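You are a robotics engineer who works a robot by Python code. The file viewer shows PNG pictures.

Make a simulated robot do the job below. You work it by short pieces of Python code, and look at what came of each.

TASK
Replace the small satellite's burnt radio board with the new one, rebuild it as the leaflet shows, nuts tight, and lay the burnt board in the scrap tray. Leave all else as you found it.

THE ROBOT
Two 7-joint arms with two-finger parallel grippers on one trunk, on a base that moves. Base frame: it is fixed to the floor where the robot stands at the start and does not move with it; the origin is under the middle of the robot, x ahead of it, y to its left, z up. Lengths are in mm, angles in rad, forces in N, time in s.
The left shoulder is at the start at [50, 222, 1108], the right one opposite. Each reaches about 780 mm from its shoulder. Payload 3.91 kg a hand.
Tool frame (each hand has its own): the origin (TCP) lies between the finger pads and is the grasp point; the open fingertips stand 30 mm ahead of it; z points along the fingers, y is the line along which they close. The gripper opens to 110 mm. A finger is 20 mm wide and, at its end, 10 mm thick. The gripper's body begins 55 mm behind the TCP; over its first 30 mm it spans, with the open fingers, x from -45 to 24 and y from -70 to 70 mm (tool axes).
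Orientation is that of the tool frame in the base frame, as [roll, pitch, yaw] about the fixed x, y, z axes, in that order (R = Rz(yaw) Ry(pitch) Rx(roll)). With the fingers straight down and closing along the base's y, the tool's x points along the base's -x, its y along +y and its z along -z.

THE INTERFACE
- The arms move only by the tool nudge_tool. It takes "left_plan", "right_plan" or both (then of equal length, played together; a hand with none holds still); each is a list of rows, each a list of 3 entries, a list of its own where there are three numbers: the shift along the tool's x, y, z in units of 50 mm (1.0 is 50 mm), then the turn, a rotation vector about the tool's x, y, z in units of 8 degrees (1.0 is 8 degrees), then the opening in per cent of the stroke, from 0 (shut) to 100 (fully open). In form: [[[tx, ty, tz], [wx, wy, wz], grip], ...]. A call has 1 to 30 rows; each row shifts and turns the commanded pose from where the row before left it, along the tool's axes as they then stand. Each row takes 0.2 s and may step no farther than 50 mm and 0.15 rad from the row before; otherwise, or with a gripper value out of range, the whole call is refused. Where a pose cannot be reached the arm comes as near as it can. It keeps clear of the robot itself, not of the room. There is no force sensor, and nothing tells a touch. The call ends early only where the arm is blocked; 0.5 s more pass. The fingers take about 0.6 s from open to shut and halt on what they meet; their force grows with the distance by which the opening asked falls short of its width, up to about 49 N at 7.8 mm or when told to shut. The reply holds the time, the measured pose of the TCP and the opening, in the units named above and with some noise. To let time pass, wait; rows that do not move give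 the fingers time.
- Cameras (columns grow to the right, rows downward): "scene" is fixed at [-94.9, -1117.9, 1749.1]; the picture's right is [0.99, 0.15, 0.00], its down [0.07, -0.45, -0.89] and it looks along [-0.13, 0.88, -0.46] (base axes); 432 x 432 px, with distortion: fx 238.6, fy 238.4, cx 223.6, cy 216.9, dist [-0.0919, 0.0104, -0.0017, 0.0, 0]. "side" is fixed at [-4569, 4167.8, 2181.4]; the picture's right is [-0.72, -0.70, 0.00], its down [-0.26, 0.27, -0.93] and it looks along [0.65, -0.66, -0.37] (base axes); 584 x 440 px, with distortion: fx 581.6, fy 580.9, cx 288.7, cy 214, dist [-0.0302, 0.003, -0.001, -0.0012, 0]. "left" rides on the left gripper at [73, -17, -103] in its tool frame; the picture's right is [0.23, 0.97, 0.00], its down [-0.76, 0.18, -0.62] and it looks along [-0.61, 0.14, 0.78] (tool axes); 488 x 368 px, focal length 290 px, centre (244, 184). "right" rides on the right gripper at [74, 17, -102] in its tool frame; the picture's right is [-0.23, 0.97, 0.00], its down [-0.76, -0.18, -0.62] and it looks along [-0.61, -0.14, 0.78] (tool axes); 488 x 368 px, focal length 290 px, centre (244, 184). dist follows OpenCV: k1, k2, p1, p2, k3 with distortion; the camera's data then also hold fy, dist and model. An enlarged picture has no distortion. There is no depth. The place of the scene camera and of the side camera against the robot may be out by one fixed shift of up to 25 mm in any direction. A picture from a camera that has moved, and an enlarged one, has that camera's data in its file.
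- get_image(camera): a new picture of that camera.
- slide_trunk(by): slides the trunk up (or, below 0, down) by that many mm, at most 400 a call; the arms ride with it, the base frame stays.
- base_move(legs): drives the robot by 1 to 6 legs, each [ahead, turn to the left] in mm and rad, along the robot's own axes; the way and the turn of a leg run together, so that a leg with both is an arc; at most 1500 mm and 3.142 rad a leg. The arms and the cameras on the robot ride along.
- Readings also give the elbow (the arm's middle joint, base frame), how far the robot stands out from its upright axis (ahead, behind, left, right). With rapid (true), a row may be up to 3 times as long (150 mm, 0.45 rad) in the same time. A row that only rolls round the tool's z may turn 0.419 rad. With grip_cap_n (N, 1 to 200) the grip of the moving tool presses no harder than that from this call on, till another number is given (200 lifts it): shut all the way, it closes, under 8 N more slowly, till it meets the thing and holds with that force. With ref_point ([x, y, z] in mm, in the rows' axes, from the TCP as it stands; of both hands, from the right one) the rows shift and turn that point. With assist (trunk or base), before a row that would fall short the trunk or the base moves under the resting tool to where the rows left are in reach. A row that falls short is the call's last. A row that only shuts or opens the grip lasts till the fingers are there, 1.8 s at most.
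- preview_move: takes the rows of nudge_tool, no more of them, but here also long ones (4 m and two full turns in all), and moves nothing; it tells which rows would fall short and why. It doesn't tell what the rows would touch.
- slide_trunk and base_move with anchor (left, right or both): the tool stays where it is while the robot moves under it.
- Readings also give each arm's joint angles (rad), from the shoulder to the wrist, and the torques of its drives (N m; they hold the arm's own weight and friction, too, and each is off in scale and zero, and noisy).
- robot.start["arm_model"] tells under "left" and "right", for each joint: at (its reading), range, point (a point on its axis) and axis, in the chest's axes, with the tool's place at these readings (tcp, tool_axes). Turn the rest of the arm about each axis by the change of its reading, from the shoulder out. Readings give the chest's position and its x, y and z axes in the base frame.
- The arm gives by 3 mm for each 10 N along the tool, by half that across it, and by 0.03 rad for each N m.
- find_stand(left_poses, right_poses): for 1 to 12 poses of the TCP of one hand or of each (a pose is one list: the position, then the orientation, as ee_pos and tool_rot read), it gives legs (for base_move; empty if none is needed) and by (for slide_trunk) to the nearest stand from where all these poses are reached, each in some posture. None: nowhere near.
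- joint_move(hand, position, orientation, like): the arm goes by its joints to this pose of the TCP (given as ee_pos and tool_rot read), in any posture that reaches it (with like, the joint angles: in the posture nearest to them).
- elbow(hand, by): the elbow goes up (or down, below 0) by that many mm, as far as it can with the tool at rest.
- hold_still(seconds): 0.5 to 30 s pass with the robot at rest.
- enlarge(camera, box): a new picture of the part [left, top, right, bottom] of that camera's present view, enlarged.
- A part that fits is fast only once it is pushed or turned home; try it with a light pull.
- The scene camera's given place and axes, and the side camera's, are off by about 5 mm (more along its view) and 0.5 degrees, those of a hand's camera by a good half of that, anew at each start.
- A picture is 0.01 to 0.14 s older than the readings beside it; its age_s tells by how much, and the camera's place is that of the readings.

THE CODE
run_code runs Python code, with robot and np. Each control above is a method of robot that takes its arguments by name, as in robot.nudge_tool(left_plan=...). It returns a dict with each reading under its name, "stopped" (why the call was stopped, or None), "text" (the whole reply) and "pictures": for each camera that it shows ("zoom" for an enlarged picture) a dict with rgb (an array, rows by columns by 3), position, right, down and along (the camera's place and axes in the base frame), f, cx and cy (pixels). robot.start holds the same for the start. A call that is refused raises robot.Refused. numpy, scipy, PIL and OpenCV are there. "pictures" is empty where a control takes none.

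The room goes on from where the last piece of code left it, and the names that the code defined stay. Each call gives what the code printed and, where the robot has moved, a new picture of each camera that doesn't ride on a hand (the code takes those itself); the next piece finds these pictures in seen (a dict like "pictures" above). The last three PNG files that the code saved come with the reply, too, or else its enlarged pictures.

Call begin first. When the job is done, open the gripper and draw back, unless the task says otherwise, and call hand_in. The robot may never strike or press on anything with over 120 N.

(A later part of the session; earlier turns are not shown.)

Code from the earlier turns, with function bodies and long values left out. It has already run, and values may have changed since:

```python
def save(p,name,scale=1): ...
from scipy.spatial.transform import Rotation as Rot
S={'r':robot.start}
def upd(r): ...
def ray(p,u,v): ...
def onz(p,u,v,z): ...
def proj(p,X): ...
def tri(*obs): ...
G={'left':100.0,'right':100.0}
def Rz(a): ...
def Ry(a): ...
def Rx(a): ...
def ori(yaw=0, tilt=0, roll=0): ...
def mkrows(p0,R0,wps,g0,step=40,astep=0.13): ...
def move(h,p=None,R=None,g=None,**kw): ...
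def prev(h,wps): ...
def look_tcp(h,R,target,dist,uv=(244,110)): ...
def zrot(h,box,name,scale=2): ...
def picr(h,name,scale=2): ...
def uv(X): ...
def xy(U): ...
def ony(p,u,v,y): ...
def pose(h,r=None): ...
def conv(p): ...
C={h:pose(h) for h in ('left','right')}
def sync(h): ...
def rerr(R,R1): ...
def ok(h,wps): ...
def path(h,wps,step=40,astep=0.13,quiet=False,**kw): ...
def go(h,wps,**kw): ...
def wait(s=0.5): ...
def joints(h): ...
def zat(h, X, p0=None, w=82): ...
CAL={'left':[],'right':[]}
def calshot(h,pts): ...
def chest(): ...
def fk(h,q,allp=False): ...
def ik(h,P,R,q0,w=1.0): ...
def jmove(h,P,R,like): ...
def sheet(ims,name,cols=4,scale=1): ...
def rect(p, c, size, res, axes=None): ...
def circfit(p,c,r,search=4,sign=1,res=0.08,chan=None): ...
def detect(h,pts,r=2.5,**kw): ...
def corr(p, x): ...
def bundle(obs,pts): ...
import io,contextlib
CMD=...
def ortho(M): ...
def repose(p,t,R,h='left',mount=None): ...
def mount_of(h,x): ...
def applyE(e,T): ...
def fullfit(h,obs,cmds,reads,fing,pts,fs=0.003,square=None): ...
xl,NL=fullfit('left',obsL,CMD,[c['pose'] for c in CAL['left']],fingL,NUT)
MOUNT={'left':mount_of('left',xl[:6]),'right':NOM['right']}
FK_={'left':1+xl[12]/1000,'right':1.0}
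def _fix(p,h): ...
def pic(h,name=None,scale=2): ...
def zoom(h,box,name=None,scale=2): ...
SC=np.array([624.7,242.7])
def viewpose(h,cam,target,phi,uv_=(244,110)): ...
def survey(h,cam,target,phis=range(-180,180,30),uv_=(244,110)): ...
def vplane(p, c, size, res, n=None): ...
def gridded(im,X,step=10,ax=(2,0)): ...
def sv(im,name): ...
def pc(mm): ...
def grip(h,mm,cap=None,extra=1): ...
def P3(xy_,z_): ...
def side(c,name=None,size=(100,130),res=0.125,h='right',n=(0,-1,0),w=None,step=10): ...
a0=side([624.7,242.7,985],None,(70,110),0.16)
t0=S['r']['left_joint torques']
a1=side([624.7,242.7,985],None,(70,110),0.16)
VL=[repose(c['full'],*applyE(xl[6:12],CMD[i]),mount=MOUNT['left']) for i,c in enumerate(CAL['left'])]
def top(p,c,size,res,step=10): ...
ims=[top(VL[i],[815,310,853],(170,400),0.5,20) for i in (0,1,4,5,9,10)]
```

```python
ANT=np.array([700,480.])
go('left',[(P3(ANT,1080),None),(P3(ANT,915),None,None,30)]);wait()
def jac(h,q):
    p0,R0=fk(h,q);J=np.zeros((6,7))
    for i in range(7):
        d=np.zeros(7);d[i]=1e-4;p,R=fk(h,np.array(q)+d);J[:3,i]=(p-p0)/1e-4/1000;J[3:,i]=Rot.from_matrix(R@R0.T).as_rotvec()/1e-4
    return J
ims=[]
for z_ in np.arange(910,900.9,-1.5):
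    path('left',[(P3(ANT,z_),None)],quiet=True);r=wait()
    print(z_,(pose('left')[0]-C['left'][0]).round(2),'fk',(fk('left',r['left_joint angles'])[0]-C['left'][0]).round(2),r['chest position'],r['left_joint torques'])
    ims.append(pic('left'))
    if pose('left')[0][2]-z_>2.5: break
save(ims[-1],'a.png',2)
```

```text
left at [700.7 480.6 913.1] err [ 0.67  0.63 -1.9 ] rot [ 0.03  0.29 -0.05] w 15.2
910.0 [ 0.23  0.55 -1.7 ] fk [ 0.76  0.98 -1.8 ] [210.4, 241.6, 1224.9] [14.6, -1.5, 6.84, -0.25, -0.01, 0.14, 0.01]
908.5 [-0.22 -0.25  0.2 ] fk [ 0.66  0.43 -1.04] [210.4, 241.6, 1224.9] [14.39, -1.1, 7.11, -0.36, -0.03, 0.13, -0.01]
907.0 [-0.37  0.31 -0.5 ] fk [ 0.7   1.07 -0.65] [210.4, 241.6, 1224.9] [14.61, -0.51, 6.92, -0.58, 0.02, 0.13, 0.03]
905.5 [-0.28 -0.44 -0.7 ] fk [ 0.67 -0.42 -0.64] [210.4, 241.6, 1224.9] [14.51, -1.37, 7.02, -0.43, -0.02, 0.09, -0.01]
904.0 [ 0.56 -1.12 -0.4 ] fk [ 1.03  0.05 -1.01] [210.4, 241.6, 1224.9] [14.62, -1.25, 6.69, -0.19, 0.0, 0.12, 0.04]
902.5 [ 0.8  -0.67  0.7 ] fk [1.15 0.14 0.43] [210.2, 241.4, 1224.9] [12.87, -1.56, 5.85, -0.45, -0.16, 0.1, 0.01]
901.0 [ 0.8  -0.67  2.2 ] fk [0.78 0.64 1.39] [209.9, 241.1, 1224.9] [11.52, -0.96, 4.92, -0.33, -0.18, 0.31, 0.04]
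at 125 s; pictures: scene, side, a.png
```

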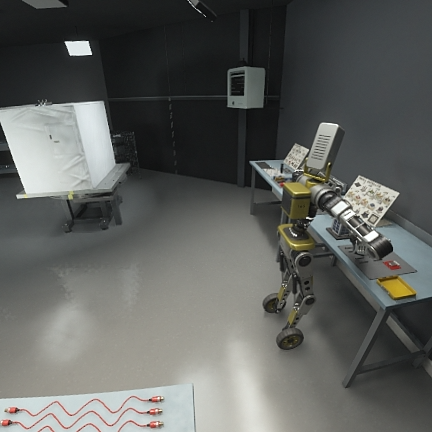

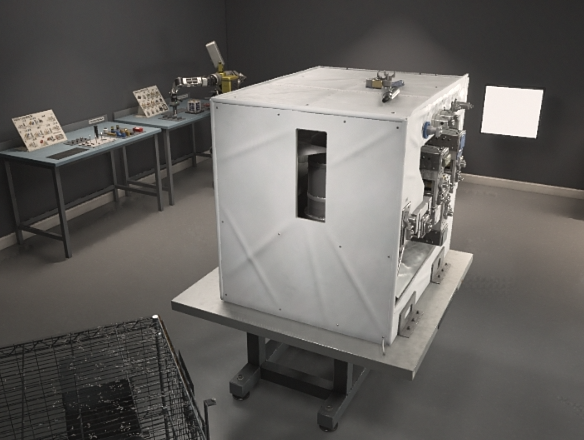

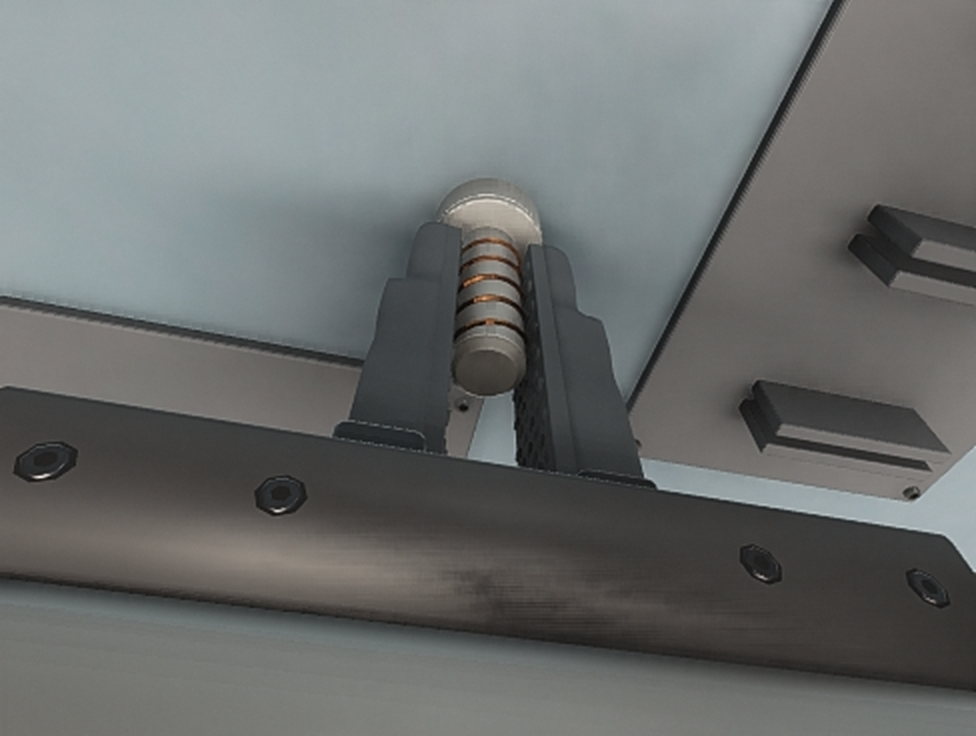

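```python
path('left',[(P3(ANT,903.5),None)]);grip('left',40)
go('left',[(P3(ANT,1000),None,None,25)]);wait()
pa=pic('left');
NUTS=[SC+Rz(0.2)[:2,:2]@np.array(d) for d in ([-30,-30],[-30,30],[30,30],[30,-30])];print(NUTS)
go('left',[(P3(ANT,1060),None),(P3(NUTS[0],1060),ori(0),pc(30))])
go('left',[(P3(NUTS[0],1030),ori(0),pc(30),15)]);wait()
pb=pic('left');sheet([pa,pb],'a.png',2,1.5)
side(P3(NUTS[0],990),'b.png',(60,80),0.1);
```

```text
left at [700.9 479.3 903.2] err [ 0.9  -0.69 -0.3 ] rot [-0.09  0.29  0.06] w 15.2
left grip 40 -> 40.2
left at [699.1 480.2 999.7] err [-0.93  0.17 -0.3 ] rot [-0.09  0.11  0.01] w 40.2
[array([594.805, 212.595]), array([594.595, 272.595]), array([654.595, 272.805]), array([654.805, 212.805])]
left at [ 595.3  212.8 1061.4] err [0.46 0.23 1.4 ] rot [-0.03  0.06  0.12] w 31.3
left at [ 597.1  213.7 1029. ] err [ 2.3   1.14 -1.  ] rot [-0.03  0.06  0.12] w 31.4
at 131 s; pictures: scene, side, a.png, b.png
```

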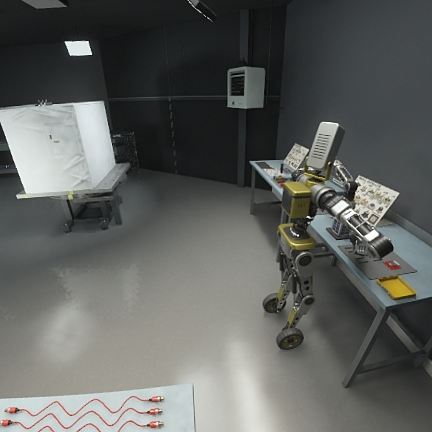

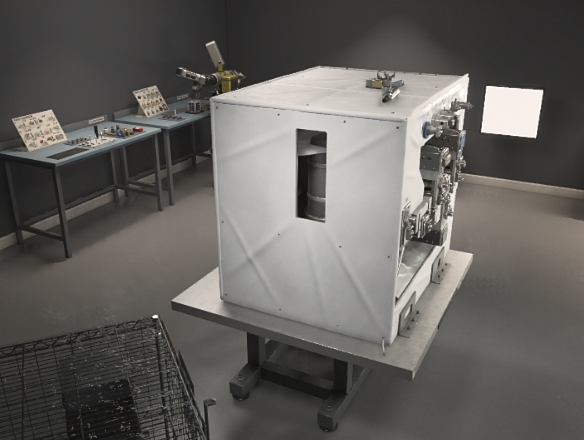

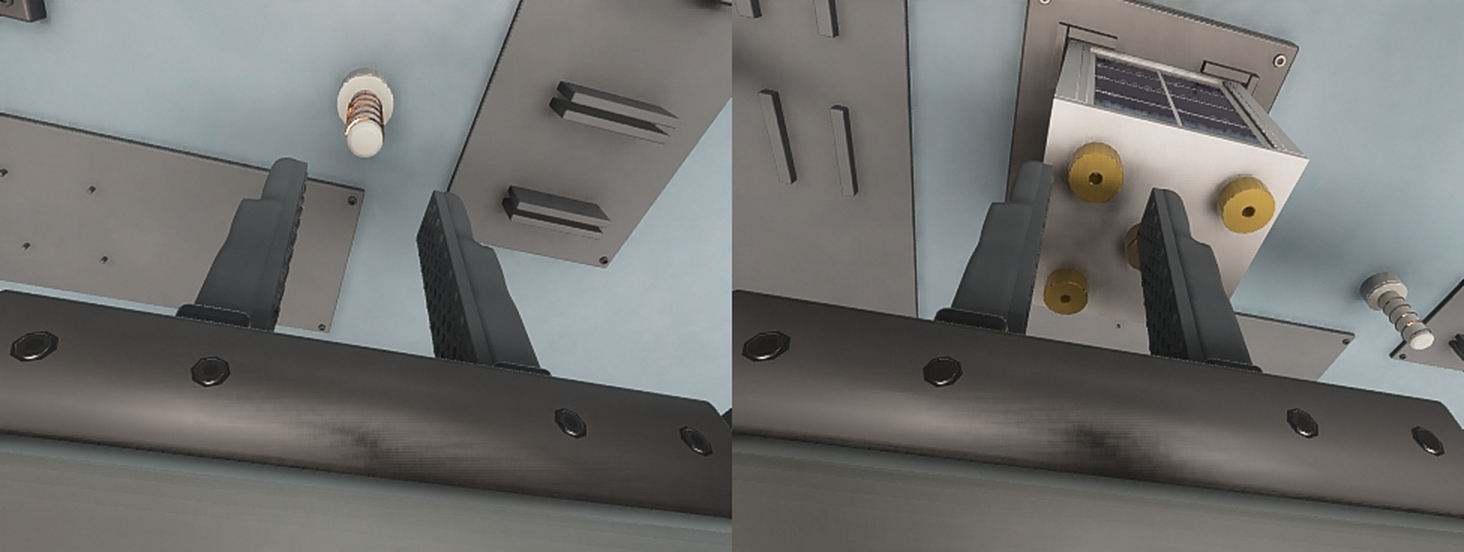

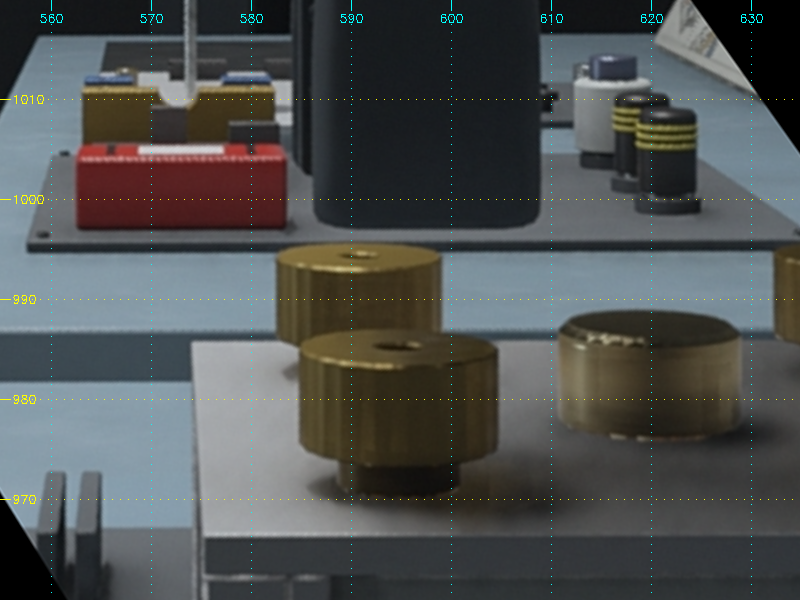

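```python
def yawof(h):
    R=C[h][1];y=np.degrees(np.arctan2(-R[0,1],R[1,1]))
    return y-360 if y>100 else y
def spinw(h,y1,P1=None,y0=None,g=None):
    y0=yawof(h) if y0 is None else y0;p0=C[h][0];P1=p0 if P1 is None else np.array(P1,float)
    n=max(1,int(np.ceil(abs(y1-y0)/80)))
    return [(p0+(P1-p0)*k/n,ori(y0+(y1-y0)*k/n),g) for k in range(1,n+1)]
def spin(h,y1,P1=None,astep=0.145,**kw): return go(h,spinw(h,y1,P1),astep=astep,**kw)
def tq(h,n=3):
    T=[]
    for i in range(n):
        r=upd(robot.nudge_tool(**{h+'_plan':[[[0,0,0],[0,0,0],G[h]]]}));T.append(r[h+'_joint torques'])
    return np.mean(T,0)
def holepos(h,X,r=2.5,search=4,**kw):
    z_=zat(h,X);Y,rr,sc=circfit(z_,X,r,search=search,**kw);return Y,rr,sc
spin('left',-240)
go('left',[(P3(NUTS[0],1004.5),None,None,8)]);wait()
print('hole',holepos('left',P3(NUTS[0],985)),tq('left'))
a0=side(P3(NUTS[0],980),None,(40,70),0.1,step=5)
grip('left',0,cap=40,extra=2);print('hole',holepos('left',P3(NUTS[0],985)),tq('left'))
for y in (-235,-230,-220,-200,-150):
    spin('left',y,quiet=True,astep=0.08);print(y,tq('left'),rerr(pose('left')[1],C['left'][1]),pose('left')[0]-C['left'][0],S['r']['left_gripper_width'])
a1=side(P3(NUTS[0],980),None,(40,70),0.1,step=5)
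sheet([a0,a1],'a.png',2);pic('left','b.png');
```

```text
left at [ 595.   213.1 1029.3] err [ 0.23  0.5  -0.7 ] rot [0.27 0.33 0.16] w 30.1
left at [ 595.9  212.3 1004.1] err [ 1.14 -0.29 -0.4 ] rot [0.27 0.33 0.27] w 30.1
hole (array([593.765, 212.355, 985.   ]), np.float64(2.625), np.float64(0.8421666709483155)) [14.71  -0.113  7.117 -0.26  -0.047  0.16  -0.003]
left grip 0 -> 18.1
hole (array([594.565, 212.835, 985.   ]), np.float64(2.625), np.float64(0.8020167537362209)) [14.837  0.47   7.027 -0.367 -0.07   0.147  0.027]
-235 [14.73   0.39   6.99  -0.323 -0.03   0.13   0.057] [ 0.004  0.394 -0.03 ] [ 0.707 -0.684 -0.3  ] 18.1
-230 [14.883  0.177  7.377 -0.533 -0.213  0.107  0.02 ] [0.022 0.063 0.011] [ 0.707 -0.684 -0.3  ] 18.1
-220 [14.967  0.11   6.82  -0.27  -0.073  0.113  0.02 ] [-0.033  0.103 -0.134] [ 0.707 -0.684 -0.3  ] 18.1
-200 [15.057  0.273  6.94  -0.333 -0.09   0.123  0.01 ] [-0.066  0.085  0.321] [ 0.707 -0.684 -0.3  ] 17.9
-150 [14.95   0.063  6.857 -0.303 -0.067  0.113  0.01 ] [-0.201  0.281 -0.004] [ 1.148 -0.608 -0.2  ] 17.8
at 153 s; pictures: scene, side, a.png, b.png
```

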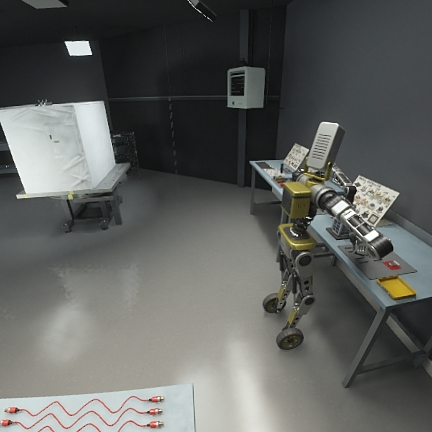

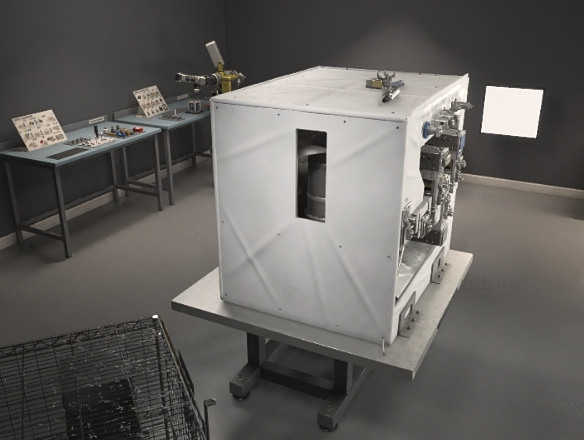

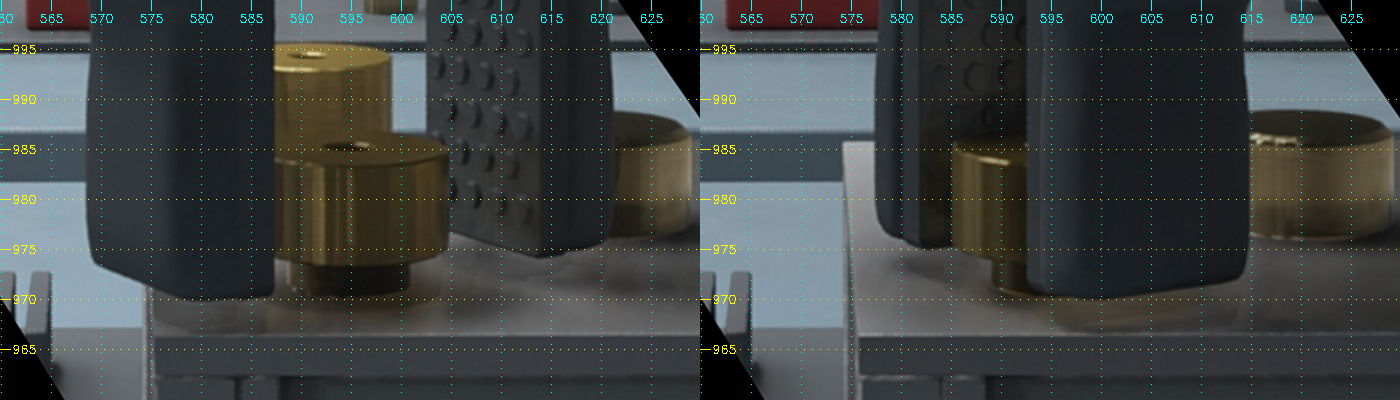

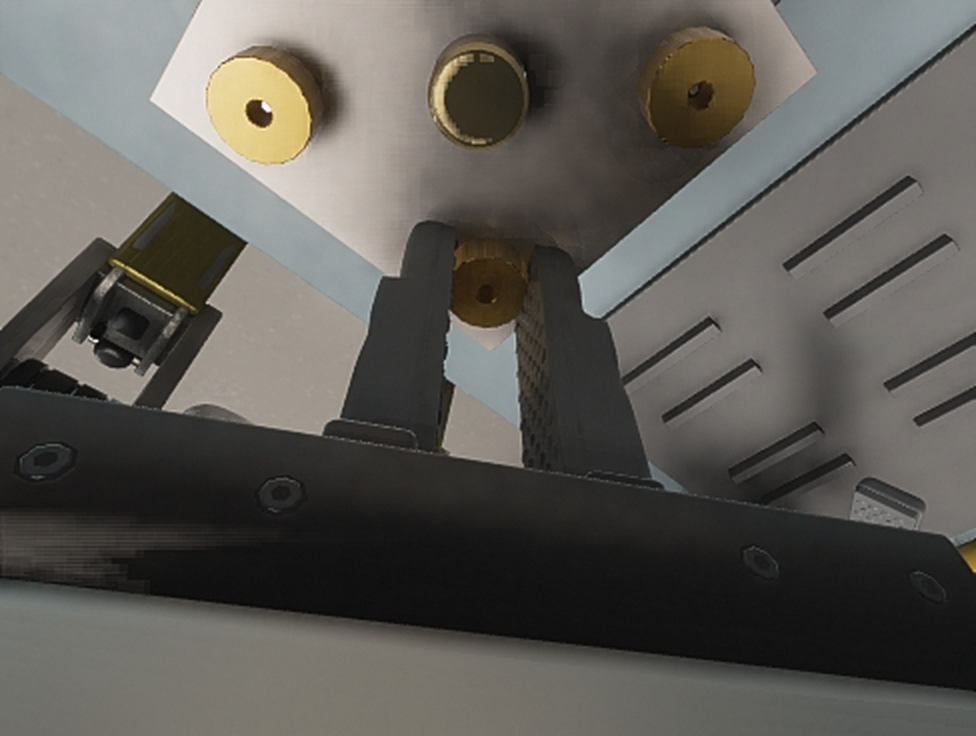

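```python
spin('left',-100,P3(NUTS[0],1004.7));wait();print(tq('left'))
a1=side(P3(NUTS[0],980),None,(40,50),0.08,step=5)
spin('left',80,P3(NUTS[0],1005.0));wait();print(tq('left'))
a2=side(P3(NUTS[0],980),None,(40,50),0.08,step=5)
grip('left',30);wait()
a3=side(P3(NUTS[0],980),None,(40,50),0.08,step=5)
sheet([a1,a2,a3],'a.png',3)
```

```text
left at [ 595.7  212.1 1004.4] err [ 0.86 -0.52 -0.3 ] rot [-0.13 -0.07  0.13] w 17.8
[14.87   0.237  6.973 -0.293 -0.097  0.097 -0.017]
left at [ 596.1  212.1 1005.6] err [ 1.27 -0.54  0.6 ] rot [-0.13  0.23  0.34] w 17.7
[14.19   2.03   5.09  -0.947 -0.047 -0.243 -0.017]
left grip 30 -> 29.4
at 165 s; pictures: scene, side, a.png
```

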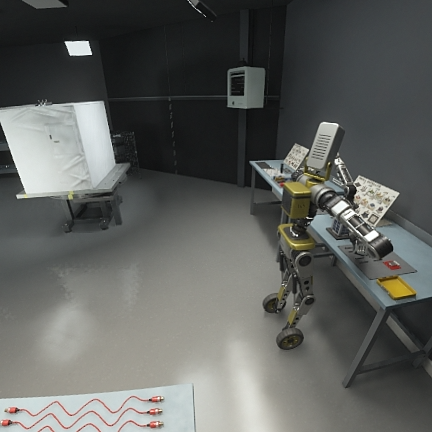

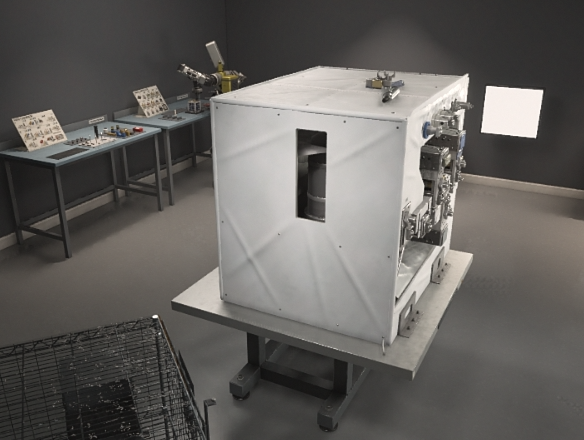

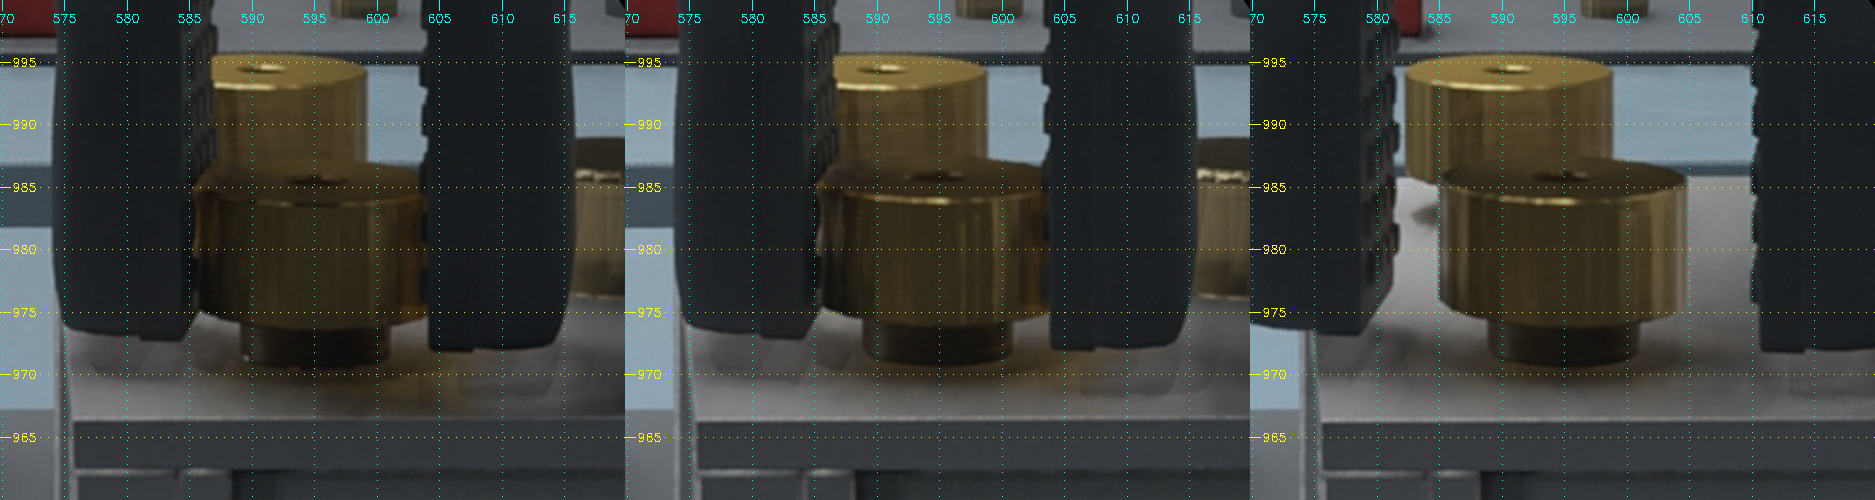

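```python
SIG=np.array([0.25,0.35,0.15,0.1,0.04,0.025,0.025])
def force(h,t1,t0):
    J=jac(h,S['r'][h+'_joint angles'])
    return np.linalg.lstsq(-J[:3].T/SIG[:,None],(np.array(t1)-t0)/SIG,rcond=None)[0]
PITCH=0.7;Y0,Y1=-245,70
def rewind(h,y):
    # pure roll rows, 0.4 rad each
    y0=yawof(h);n=int(np.ceil(abs(np.radians(y-y0))/0.4))
    if n==0: return
    rows=[[[0,0,0],[0,0,float(-(y-y0)/n/8)],G[h]]]*n
    r=upd(robot.nudge_tool(**{h+'_plan':rows}))
    if r['stopped'] or 'short' in r['text']: print(r['text']);sync(h);raise RuntimeError('stopped')
    C[h]=(C[h][0],Rz(y-y0)@C[h][1])
def pulltest(h,d=1.5):
    t0=tq(h,4);p=C[h][0].copy();z0=pose(h)[0][2]
    path(h,[(p+[0,0,d],None)],quiet=True);t1=tq(h,4);F=force(h,t1,t0);dz=pose(h)[0][2]-z0
    return F,dz
def quietgrip(h,mm,cap=None,extra=0):
    with contextlib.redirect_stdout(io.StringIO()): return grip(h,mm,cap,extra)
turned=[320,0,0,0]
def unstroke(k):
    z0=1004.5+turned[k]/360*PITCH
    rewind('left',Y0);path('left',[(P3(NUTS[k],z0),ori(Y0))],quiet=True)
    w=quietgrip('left',0,40,1)
    turned[k]+=Y1-Y0;z1=1004.5+turned[k]/360*PITCH
    path('left',spinw('left',Y1,P3(NUTS[k],z1)),astep=0.145,quiet=True)
    F,dz=pulltest('left')
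    print('nut',k,'turned',turned[k],'w',w,'F',F.round(1),'dz',round(dz,2))
    return F,dz,z1
ims=[]
for s in range(3):
    F,dz,z1=unstroke(0)
    ims.append(side(P3(NUTS[0],980),None,(40,40),0.08,step=5))
    if F[2]>-2.0: break
    path('left',[(P3(NUTS[0],z1),None)],quiet=True);quietgrip('left',30,None,1)
sheet(ims,'a.png',3)
```

```text
nut 0 turned 635 w 18.2 F [-2.5 -0.5 -5.4] dz 0.0
nut 0 turned 950 w 17.6 F [ 0.3  0.1 -3.7] dz 0.0
nut 0 turned 1265 w 17.6 F [-0.1 -0.3 -3.4] dz 0.0
at 216 s; pictures: scene, side, a.png
```

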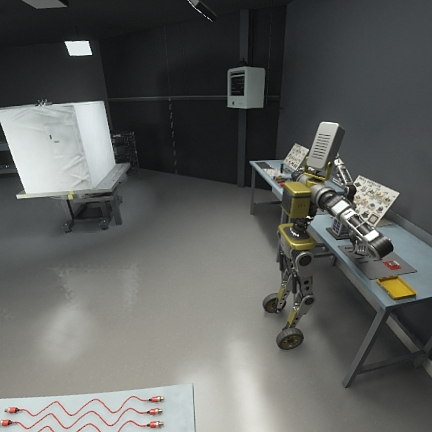

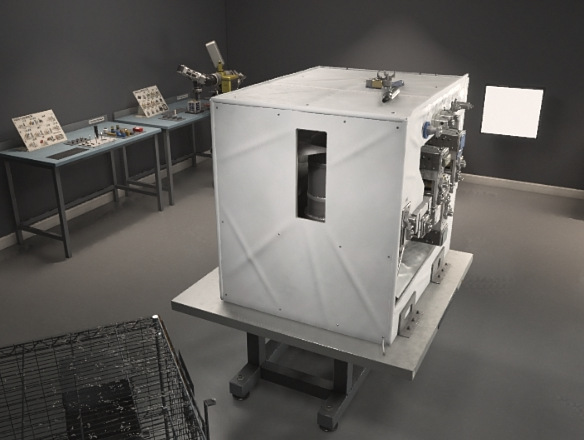

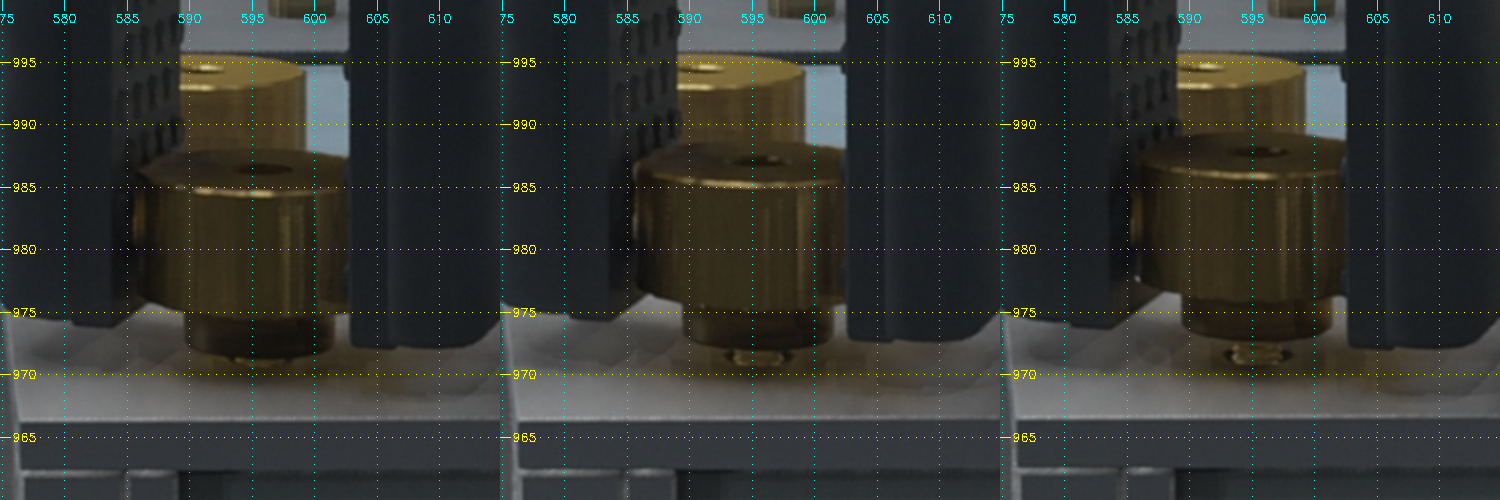

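```python
def err(h):
    p,R=pose(h);print(h,'cmd',C[h][0].round(2),'read-cmd',(p-C[h][0]).round(2),rerr(R,C[h][1]).round(2),'fk-cmd',(fk(h,S['r'][h+'_joint angles'])[0]-C[h][0]).round(2),'chest',S['r']['chest position'])
wait();err('left');err('right')
a0=side(P3(NUTS[0],980),None,(40,60),0.08,step=5)
for i in range(3):
    path('left',[(C['left'][0]+[0,0,5],None)],quiet=True);wait();err('left')
print(holepos('left',P3(NUTS[1],985)),holepos('left',P3(NUTS[3],985)))
a1=side(P3(NUTS[0],980),None,(40,60),0.08,step=5)
sheet([a0,a1],'a.png',2)
```

```text
left cmd [ 594.8   212.6  1006.96] read-cmd [ 0.78  0.96 -1.86] [-0.14 -0.05  0.54] fk-cmd [-0.19 -0.25 -3.02] chest [209.1, 240.2, 1229.5]
right cmd [ 568.67   36.18 1006.51] read-cmd [ 0.64 -0.68  0.49] [-0.14  0.05  0.21] fk-cmd [ 0.37 -1.25  1.22] chest [209.1, 240.2, 1229.5]
left cmd [ 594.8   212.6  1011.96] read-cmd [ 0.43  1.17 -2.26] [-0.14 -0.05  0.54] fk-cmd [ 0.14 -0.65 -2.59] chest [209.1, 240.2, 1229.5]
left cmd [ 594.8   212.6  1016.96] read-cmd [ 0.56 -0.12 -1.26] [-0.14 -0.05  0.54] fk-cmd [-0.08  0.09 -2.94] chest [209.1, 240.2, 1229.5]
left cmd [ 594.8   212.6  1021.96] read-cmd [ 1.44  0.35 -2.36] [-0.14 -0.05  0.54] fk-cmd [-0.41 -0.22 -2.57] chest [209.1, 240.2, 1229.5]
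(array([594.515, 274.035, 985.   ]), np.float64(2.375), np.float64(0.887737601317053)) (array([655.205, 213.445, 985.   ]), np.float64(2.5), np.float64(0.5376523093887349))
at 220 s; pictures: scene, side, a.png
```

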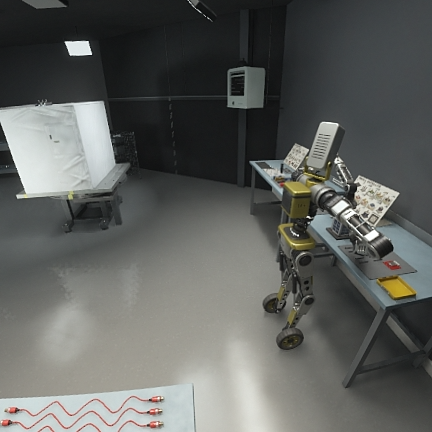

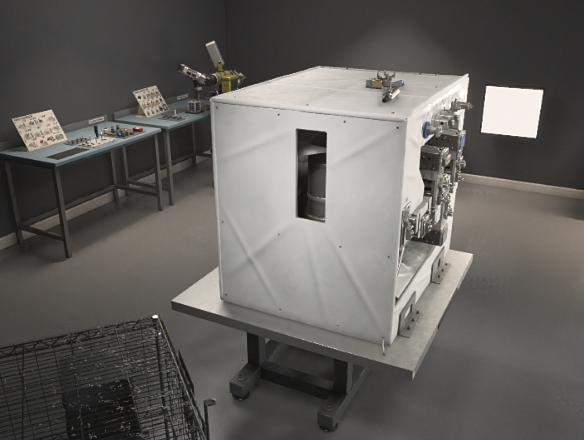

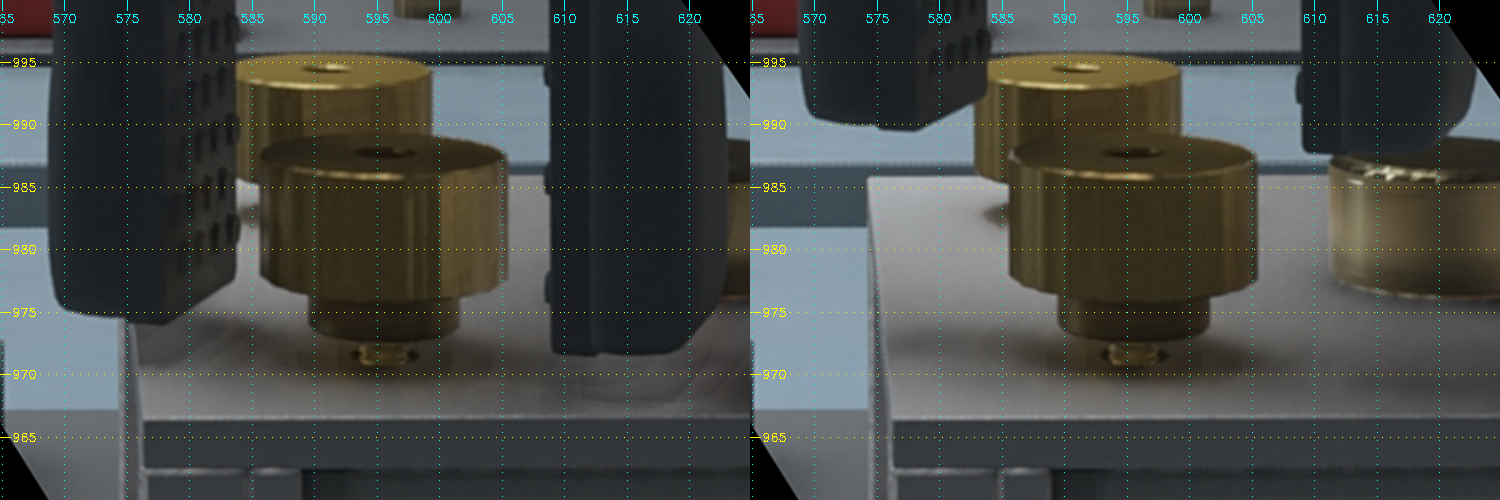

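```python
def raw(h,rows):
    r=upd(robot.nudge_tool(**{h+'_plan':rows}));wait();return r
def probe():
    Y,_,_=holepos('left',P3(NUTS[0],987.7),search=8);return (C['left'][1].T@Y)[:2]
g=G['left']
b=probe()
for d,rot,n in ((0.0004,0,30),(0.0014,0,30),(-0.0014,0,30),(-0.0004,0,30),(0.004,0,10),(-0.04,0,1)):
    raw('left',[[[0,d,0],[0,0,rot],g]]*n);c=probe();print(d,n,'expected',d*n*50,'seen',(b-c).round(2));b=c
for d,n in ((0.001,30),(-0.001,30)):
    raw('left',[[[0,d,0],[0,0,0.3*(-1)**i],g] for i in range(n)]);c=probe();print('with roll',d,n,'expected',d*n*50,'seen',(b-c).round(2));b=c
err('left')
```

```text
0.0004 30 expected 0.6 seen [ 0.08 -0.03]
0.0014 30 expected 2.1 seen [0.68 2.82]
-0.0014 30 expected -2.1 seen [-0.81 -2.94]
-0.0004 30 expected -0.6 seen [0. 0.]
0.004 10 expected 2.0 seen [0.28 1.94]
-0.04 1 expected -2.0 seen [ 0.02 -1.11]
with roll 0.001 30 expected 1.5 seen [0.68 2.56]
with roll -0.001 30 expected -1.5 seen [-0.22 -3.41]
left cmd [ 594.8   212.6  1021.96] read-cmd [ 1.3   0.6  -2.56] [-0.14 -0.05  0.37] fk-cmd [ 1.35 -0.34 -2.85] chest [210.4, 240.7, 1228.9]
at 264 s; pictures: scene, side, 529_zoom.png, 533_zoom.png, 537_zoom.png
```

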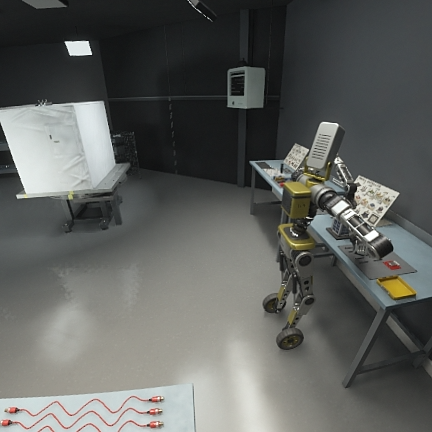

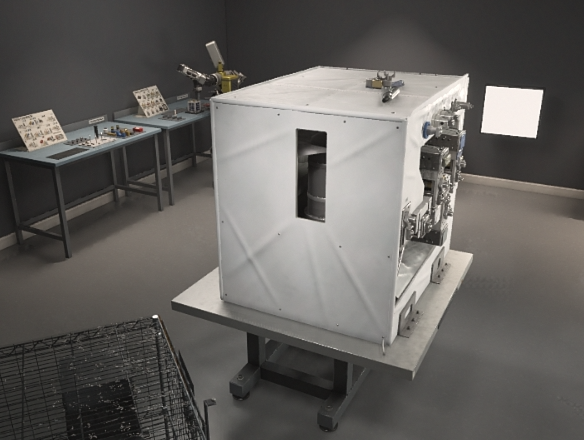

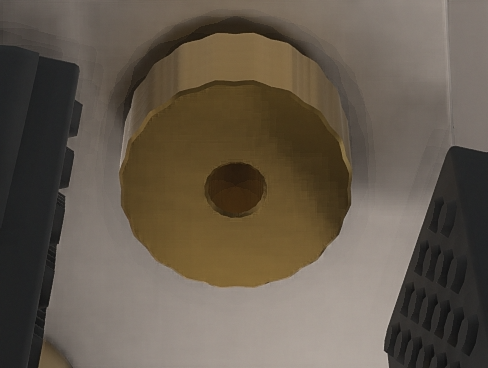

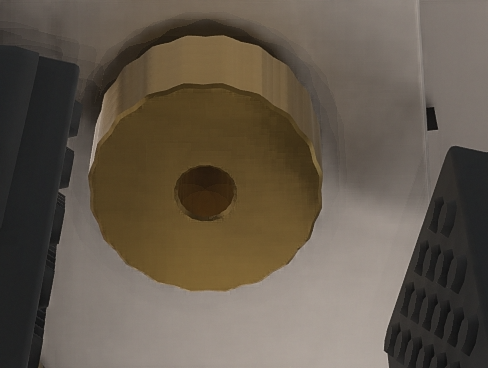

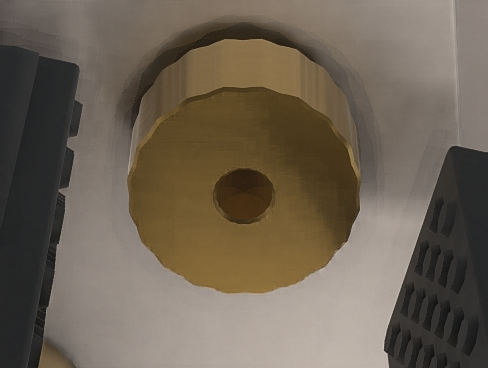

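```python
def mkrows(p0,R0,wps,g0,step=40,astep=0.13):
    rows=[];g=g0;pc_,Rc=np.array(p0,float),R0
    for wp in wps:
        p1=p0 if wp[0] is None else np.array(wp[0],float); R1=R0 if wp[1] is None else wp[1]
        g1=g if len(wp)<3 or wp[2] is None else wp[2]
        st=wp[3] if len(wp)>3 else step
        rv=Rot.from_matrix(R0.T@R1).as_rotvec()
        n=max(1,int(np.ceil(np.linalg.norm(p1-p0)/st-0.05)),int(np.ceil(np.linalg.norm(rv)/astep-1e-2)))
        for i in range(1,n+1):
            pt=p0+(p1-p0)*i/n;Rt=R0@Rot.from_rotvec(rv*i/n).as_matrix()
            t=np.round(Rc.T@(pt-pc_),1);w=np.round(Rot.from_matrix(Rc.T@Rt).as_rotvec(),3)
            rows.append([list(map(float,t/50)),list(map(float,w/np.radians(8))),float(g1)])
            pc_=pc_+Rc@t;Rc=Rc@Rot.from_rotvec(w).as_matrix()
        p0,R0,g=p1,R1,g1
    return rows,pc_,Rc,g
def rewind(h,y):
    y0=yawof(h);tot=int(round(-np.radians(y-y0)*1000));n=int(np.ceil(abs(tot)/400))
    if n==0: return
    st=np.diff(np.round(np.linspace(0,tot,n+1)))/1000
    r=upd(robot.nudge_tool(**{h+'_plan':[[[0,0,0],[0,0,float(s/np.radians(8))],G[h]] for s in st]}))
    if r['stopped'] or 'short' in r['text']: print(r['text']);sync(h);raise RuntimeError('stopped')
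    C[h]=(C[h][0],C[h][1]@Rot.from_rotvec([0,0,tot/1000]).as_matrix())
def refit(h,n=12,amp=4,apply=True):
    # wander a little round the present pose (free air!) and average the readings
    p0,R0=C[h];dp=[];dr=[]
    for k in range(n):
        s=(-1)**k;d=np.array([np.cos(k//2*2.1),np.sin(k//2*2.1),0.6*(-1)**(k//2)])*amp*s
        path(h,[(p0+d,Rot.from_rotvec(np.roll(d,1)/amp*0.02).as_matrix()@R0)],quiet=True);wait()
        p,R=pose(h);dp.append(p-C[h][0]);dr.append(rerr(R,C[h][1]))
    dp=np.array(dp);dr=np.array(dr);print(h,'offset',dp.mean(0).round(2),'sd',dp.std(0).round(2),'rot',dr.mean(0).round(2),'sd',dr.std(0).round(2))
    if apply: C[h]=(C[h][0]+dp.mean(0),Rot.from_rotvec(np.radians(dr.mean(0))).as_matrix()@C[h][1])
    path(h,[(p0,R0)],quiet=True);wait()
go('left',[(P3(SC,1050),ori(0))])
refit('left',20)
print([holepos('left',P3(NUTS[k],985))[0]-P3(NUTS[k],985) for k in (1,2,3)])
rewind('left',-180);wait()
print([holepos('left',P3(NUTS[k],985))[0]-P3(NUTS[k],985) for k in (1,2,3)]);err('left')
pic('left','a.png');
```

```text
left at [ 623.9  242.6 1047. ] err [-0.78 -0.11 -2.96] rot [0.03 0.06 0.6 ] w 29.3
left offset [ 0.46  0.81 -2.98] sd [0.65 0.76 0.54] rot [-0.03  0.02  0.68] sd [0.16 0.15 0.13]
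[array([0.16, 0.16, 0.  ]), array([-2.88, -1.92,  0.  ]), array([-3.84,  0.96,  0.  ])]
[array([-0.64,  3.92,  0.  ]), array([0.4 , 0.08, 0.  ]), array([0.56, 0.08, 0.  ])]
left cmd [ 624.67  242.76 1049.96] read-cmd [ 0.07  0.47 -0.66] [0.09 0.38 0.21] fk-cmd [-0.26  0.79  0.25] chest [208.9, 241.7, 1228.6]
at 291 s; pictures: scene, side, a.png
```

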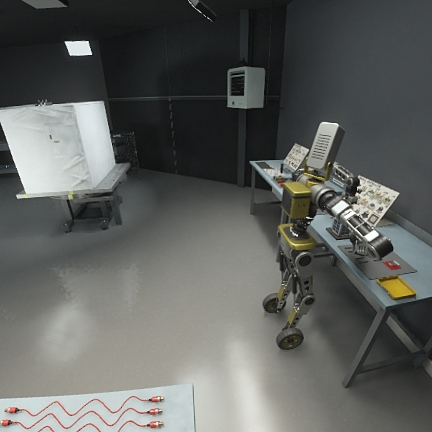

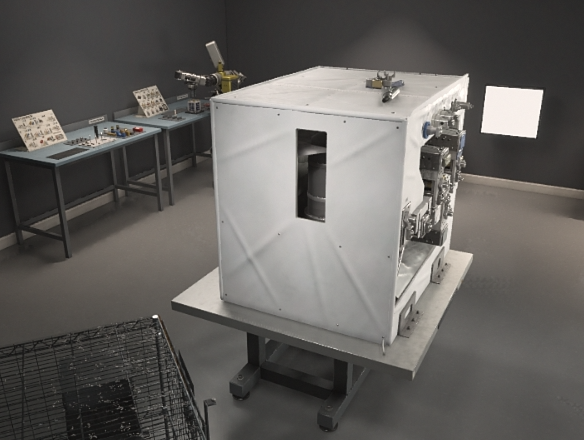

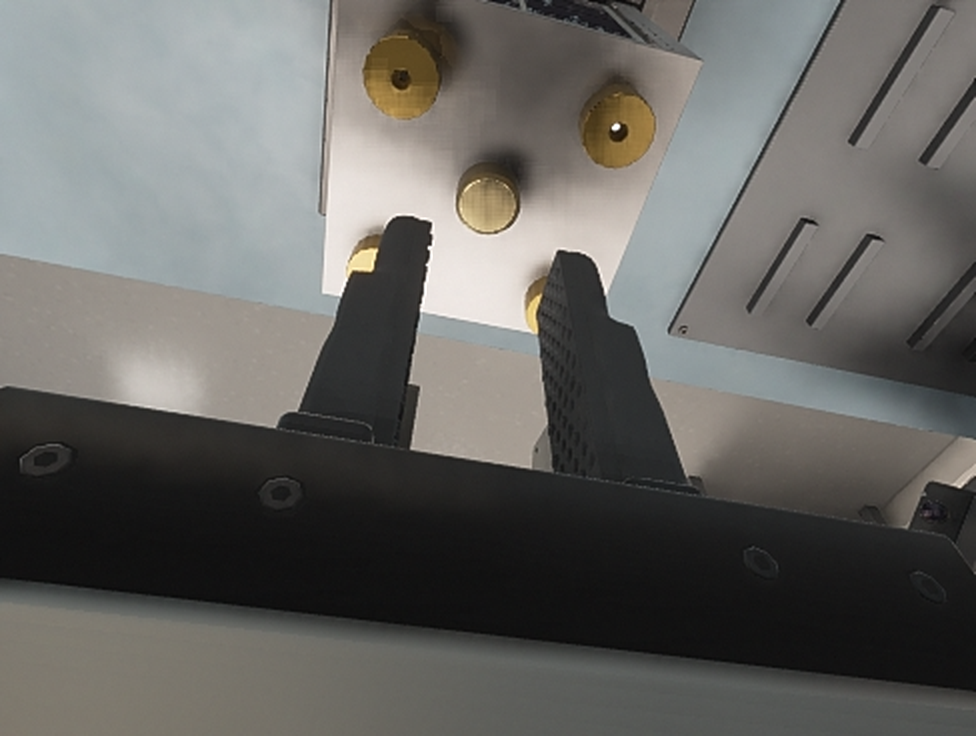

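```python
NUTS=[n+[0.4,0.1] for n in NUTS];SC=SC+[0.4,0.1]
def unscrew(k,nmax):
    ims=[];free=False
    for s in range(nmax):
        F,dz,z1=unstroke(k)
        ims.append(side(P3(NUTS[k],982),None,(40,36),0.1,step=5))
        if F[2]>-2.0 or dz>0.7: free=True;break
        path('left',[(P3(NUTS[k],z1),None)],quiet=True);quietgrip('left',30,None,1)
    sheet(ims,'a.png',4);err('left');return free
go('left',[(P3(NUTS[0],1030),None)]);rewind('left',Y0);go('left',[(P3(NUTS[0],1007),ori(Y0),None,8)])
print(unscrew(0,4))
```

```text
left at [ 596.9  212.7 1031.3] err [1.75 0.07 1.33] rot [0.2  0.26 0.33] w 29.3
left at [ 596.5  213.4 1007.1] err [1.24 0.68 0.13] rot [-0.17  0.06 -0.02] w 29.3
nut 0 turned 1580 w 17.3 F [-0.1  0.  -0.2] dz 1.9
left cmd [ 595.24  212.71 1009.07] read-cmd [-0.3  -0.95  0.03] [0.12 0.15 0.05] fk-cmd [-0.35 -0.67 -0.08] chest [209.1, 240.6, 1226.8]
True
at 307 s; pictures: scene, side, a.png
```

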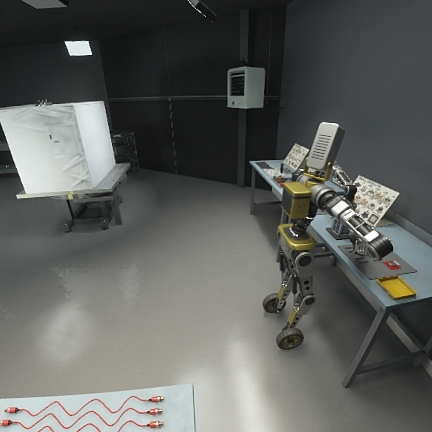

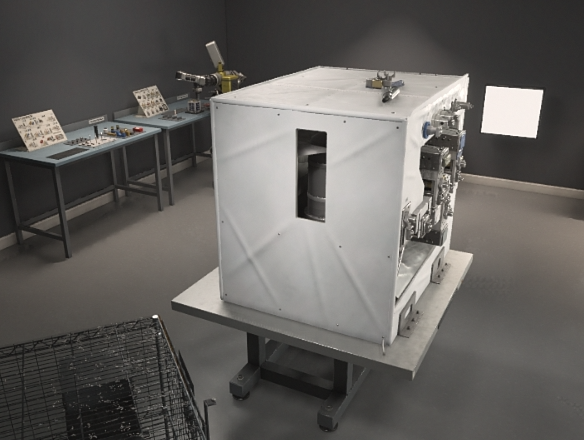

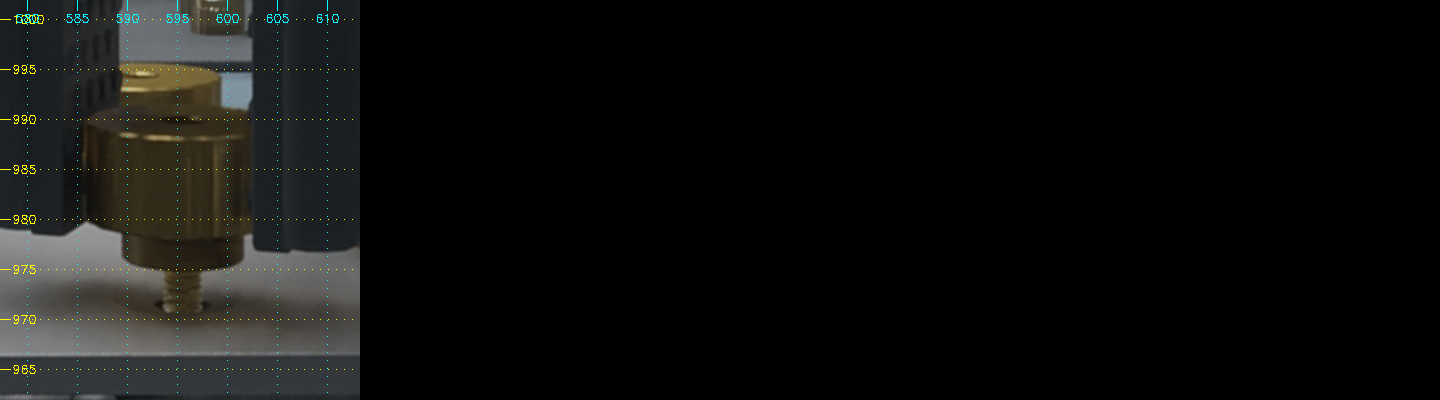

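```python
NSP=[np.array([u,400.]) for u in (570,615,660,705)]
def touchdown(h,xy_,z0,z1,dz=1.0,thr=2.5,R=None,verbose=True):
    # go down from z0 to z1 in steps; stop when the upward force passes thr; returns (z reached, estimated touch z or None)
    path(h,[(P3(xy_,z0),R)],quiet=True);wait();t0=tq(h,4);out=[]
    for z_ in np.arange(z0-dz,z1-1e-6,-dz):
        path(h,[(P3(xy_,z_),R)],quiet=True);F=force(h,tq(h,3),t0);out.append((round(float(z_),1),F.round(1).tolist()))
        if F[2]>thr:
            if verbose: print(out)
            return z_,z_+F[2]*0.3
    if verbose: print(out)
    return z_,None
def parknut(k):
    p=C['left'][0].copy();t0=tq('left')
    path('left',[(p+[0,0,3],None,None,1.5)],quiet=True);F=force('left',tq('left'),t0);print('F',F)
    if F[2]<-3: raise RuntimeError('nut still holds')
    path('left',[(p+[0,0,15],None,None,4),(P3(p,1050),None,None,20)],quiet=True)
    im=side(P3(NUTS[k],995),None,(80,60),0.16)
    go('left',[(P3(NSP[k],1050),ori(0)),(P3(NSP[k],892),None,None,35)],quiet=True)
    z_,zt=touchdown('left',NSP[k],886.5,880.5);print('touch',zt)
    if zt is None: raise RuntimeError('no touch')
    path('left',[(P3(NSP[k],zt-0.2),None)],quiet=True);quietgrip('left',32,None,1);NZ[k]=zt
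    path('left',[(P3(NSP[k],915),None,None,12)],quiet=True);wait();pp=pic('left')
    print('nut lies at',holepos('left',P3(NSP[k],864)))
    path('left',[(P3(NSP[k],1040),None)],quiet=True)
    return im,pp
NZ={}
im,pp=parknut(0);sheet([im,pp],'a.png',2)
```

```text
F [ 0.051 -0.051 -0.321]
[(885.5, [-0.0, -0.2, -0.2]), (884.5, [0.1, -0.1, 0.1]), (883.5, [-0.0, -0.1, 0.1]), (882.5, [0.3, 0.1, 1.8]), (881.5, [0.1, 0.4, 3.8])]
touch 882.6499313139132
nut lies at (array([569.52, 399.76, 864.  ]), np.float64(2.75), np.float64(0.2962785244137943))
at 327 s; pictures: scene, side, a.png
```

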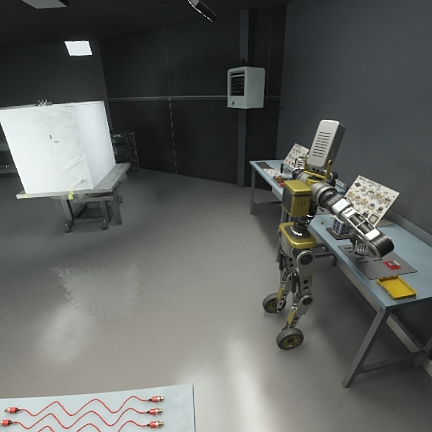

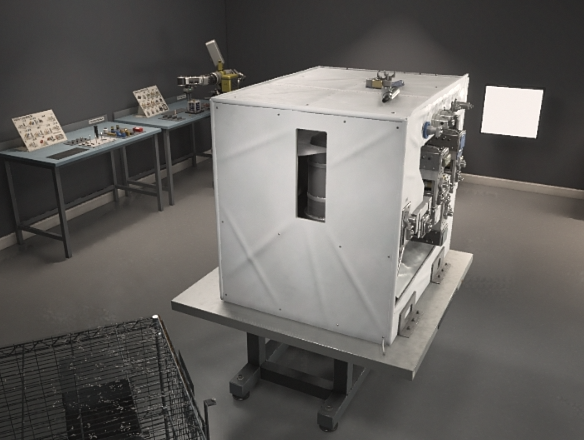

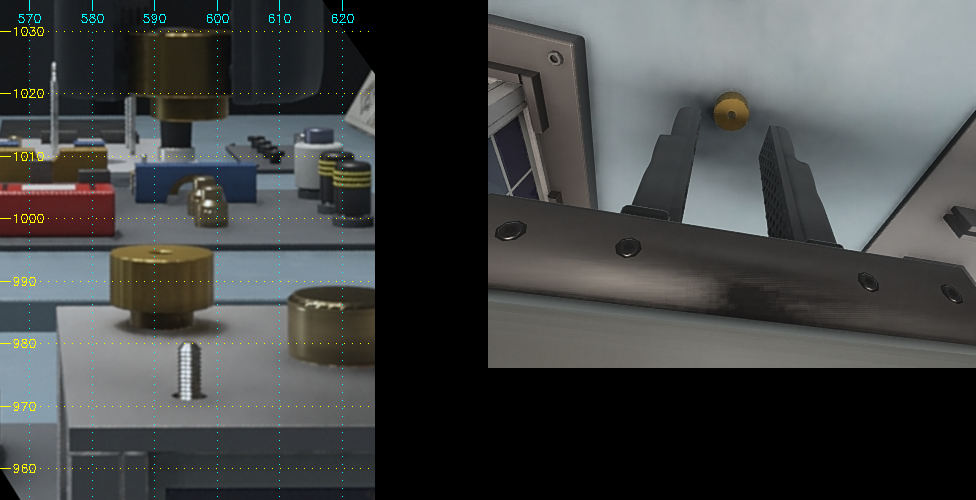

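```python
def startnut(k):
    path('left',[(P3(C['left'][0],1040),None)],quiet=True)
    go('left',[(P3(NUTS[k],1040),ori(0),pc(30))],quiet=True);rewind('left',Y0)
    go('left',[(P3(NUTS[k],1020),ori(Y0),None,10)],quiet=True);wait()
    Y,rr,sc=holepos('left',P3(NUTS[k],985));print('hole off',(Y[:2]-NUTS[k]).round(2),sc)
    if sc<0.4 or np.linalg.norm(Y[:2]-NUTS[k])>1.8: raise RuntimeError('check')
    go('left',[(P3(NUTS[k],1004.5),ori(Y0),None,8)],quiet=True)
startnut(1)
if unscrew(1,7):
    im,pp=parknut(1);sheet([im,pp],'b.png',2)
```

```text
hole off [ 0.24 -0.08] 0.8604720190751536
nut 1 turned 315 w 17.6 F [-0.5 -0.1 -3.2] dz 0.0
nut 1 turned 630 w 17.6 F [-0.2 -0.3 -4.3] dz 0.0
nut 1 turned 945 w 17.7 F [-0.6 -0.1 -3.8] dz 0.0
nut 1 turned 1260 w 17.7 F [-0.5 -0.3 -3.3] dz 0.0
nut 1 turned 1575 w 17.3 F [-0.2 -0.2  0.1] dz -0.1
left cmd [ 594.99  272.7  1009.07] read-cmd [-0.42  0.78 -0.97] [0.02 0.37 0.11] fk-cmd [ 0.74 -0.44  1.38] chest [210.6, 241.6, 1229.1]
F [ 0.02  -0.117  0.263]
[(885.5, [-0.0, -0.1, -0.6]), (884.5, [-0.0, -0.1, -0.1]), (883.5, [0.0, -0.2, -0.3]), (882.5, [2.0, 0.1, 3.4])]
touch 883.5215816616443
nut lies at (array([615.32, 399.76, 864.  ]), np.float64(2.75), np.float64(0.4548079400708265))
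at 434 s; pictures: scene, side, a.png, b.png
```

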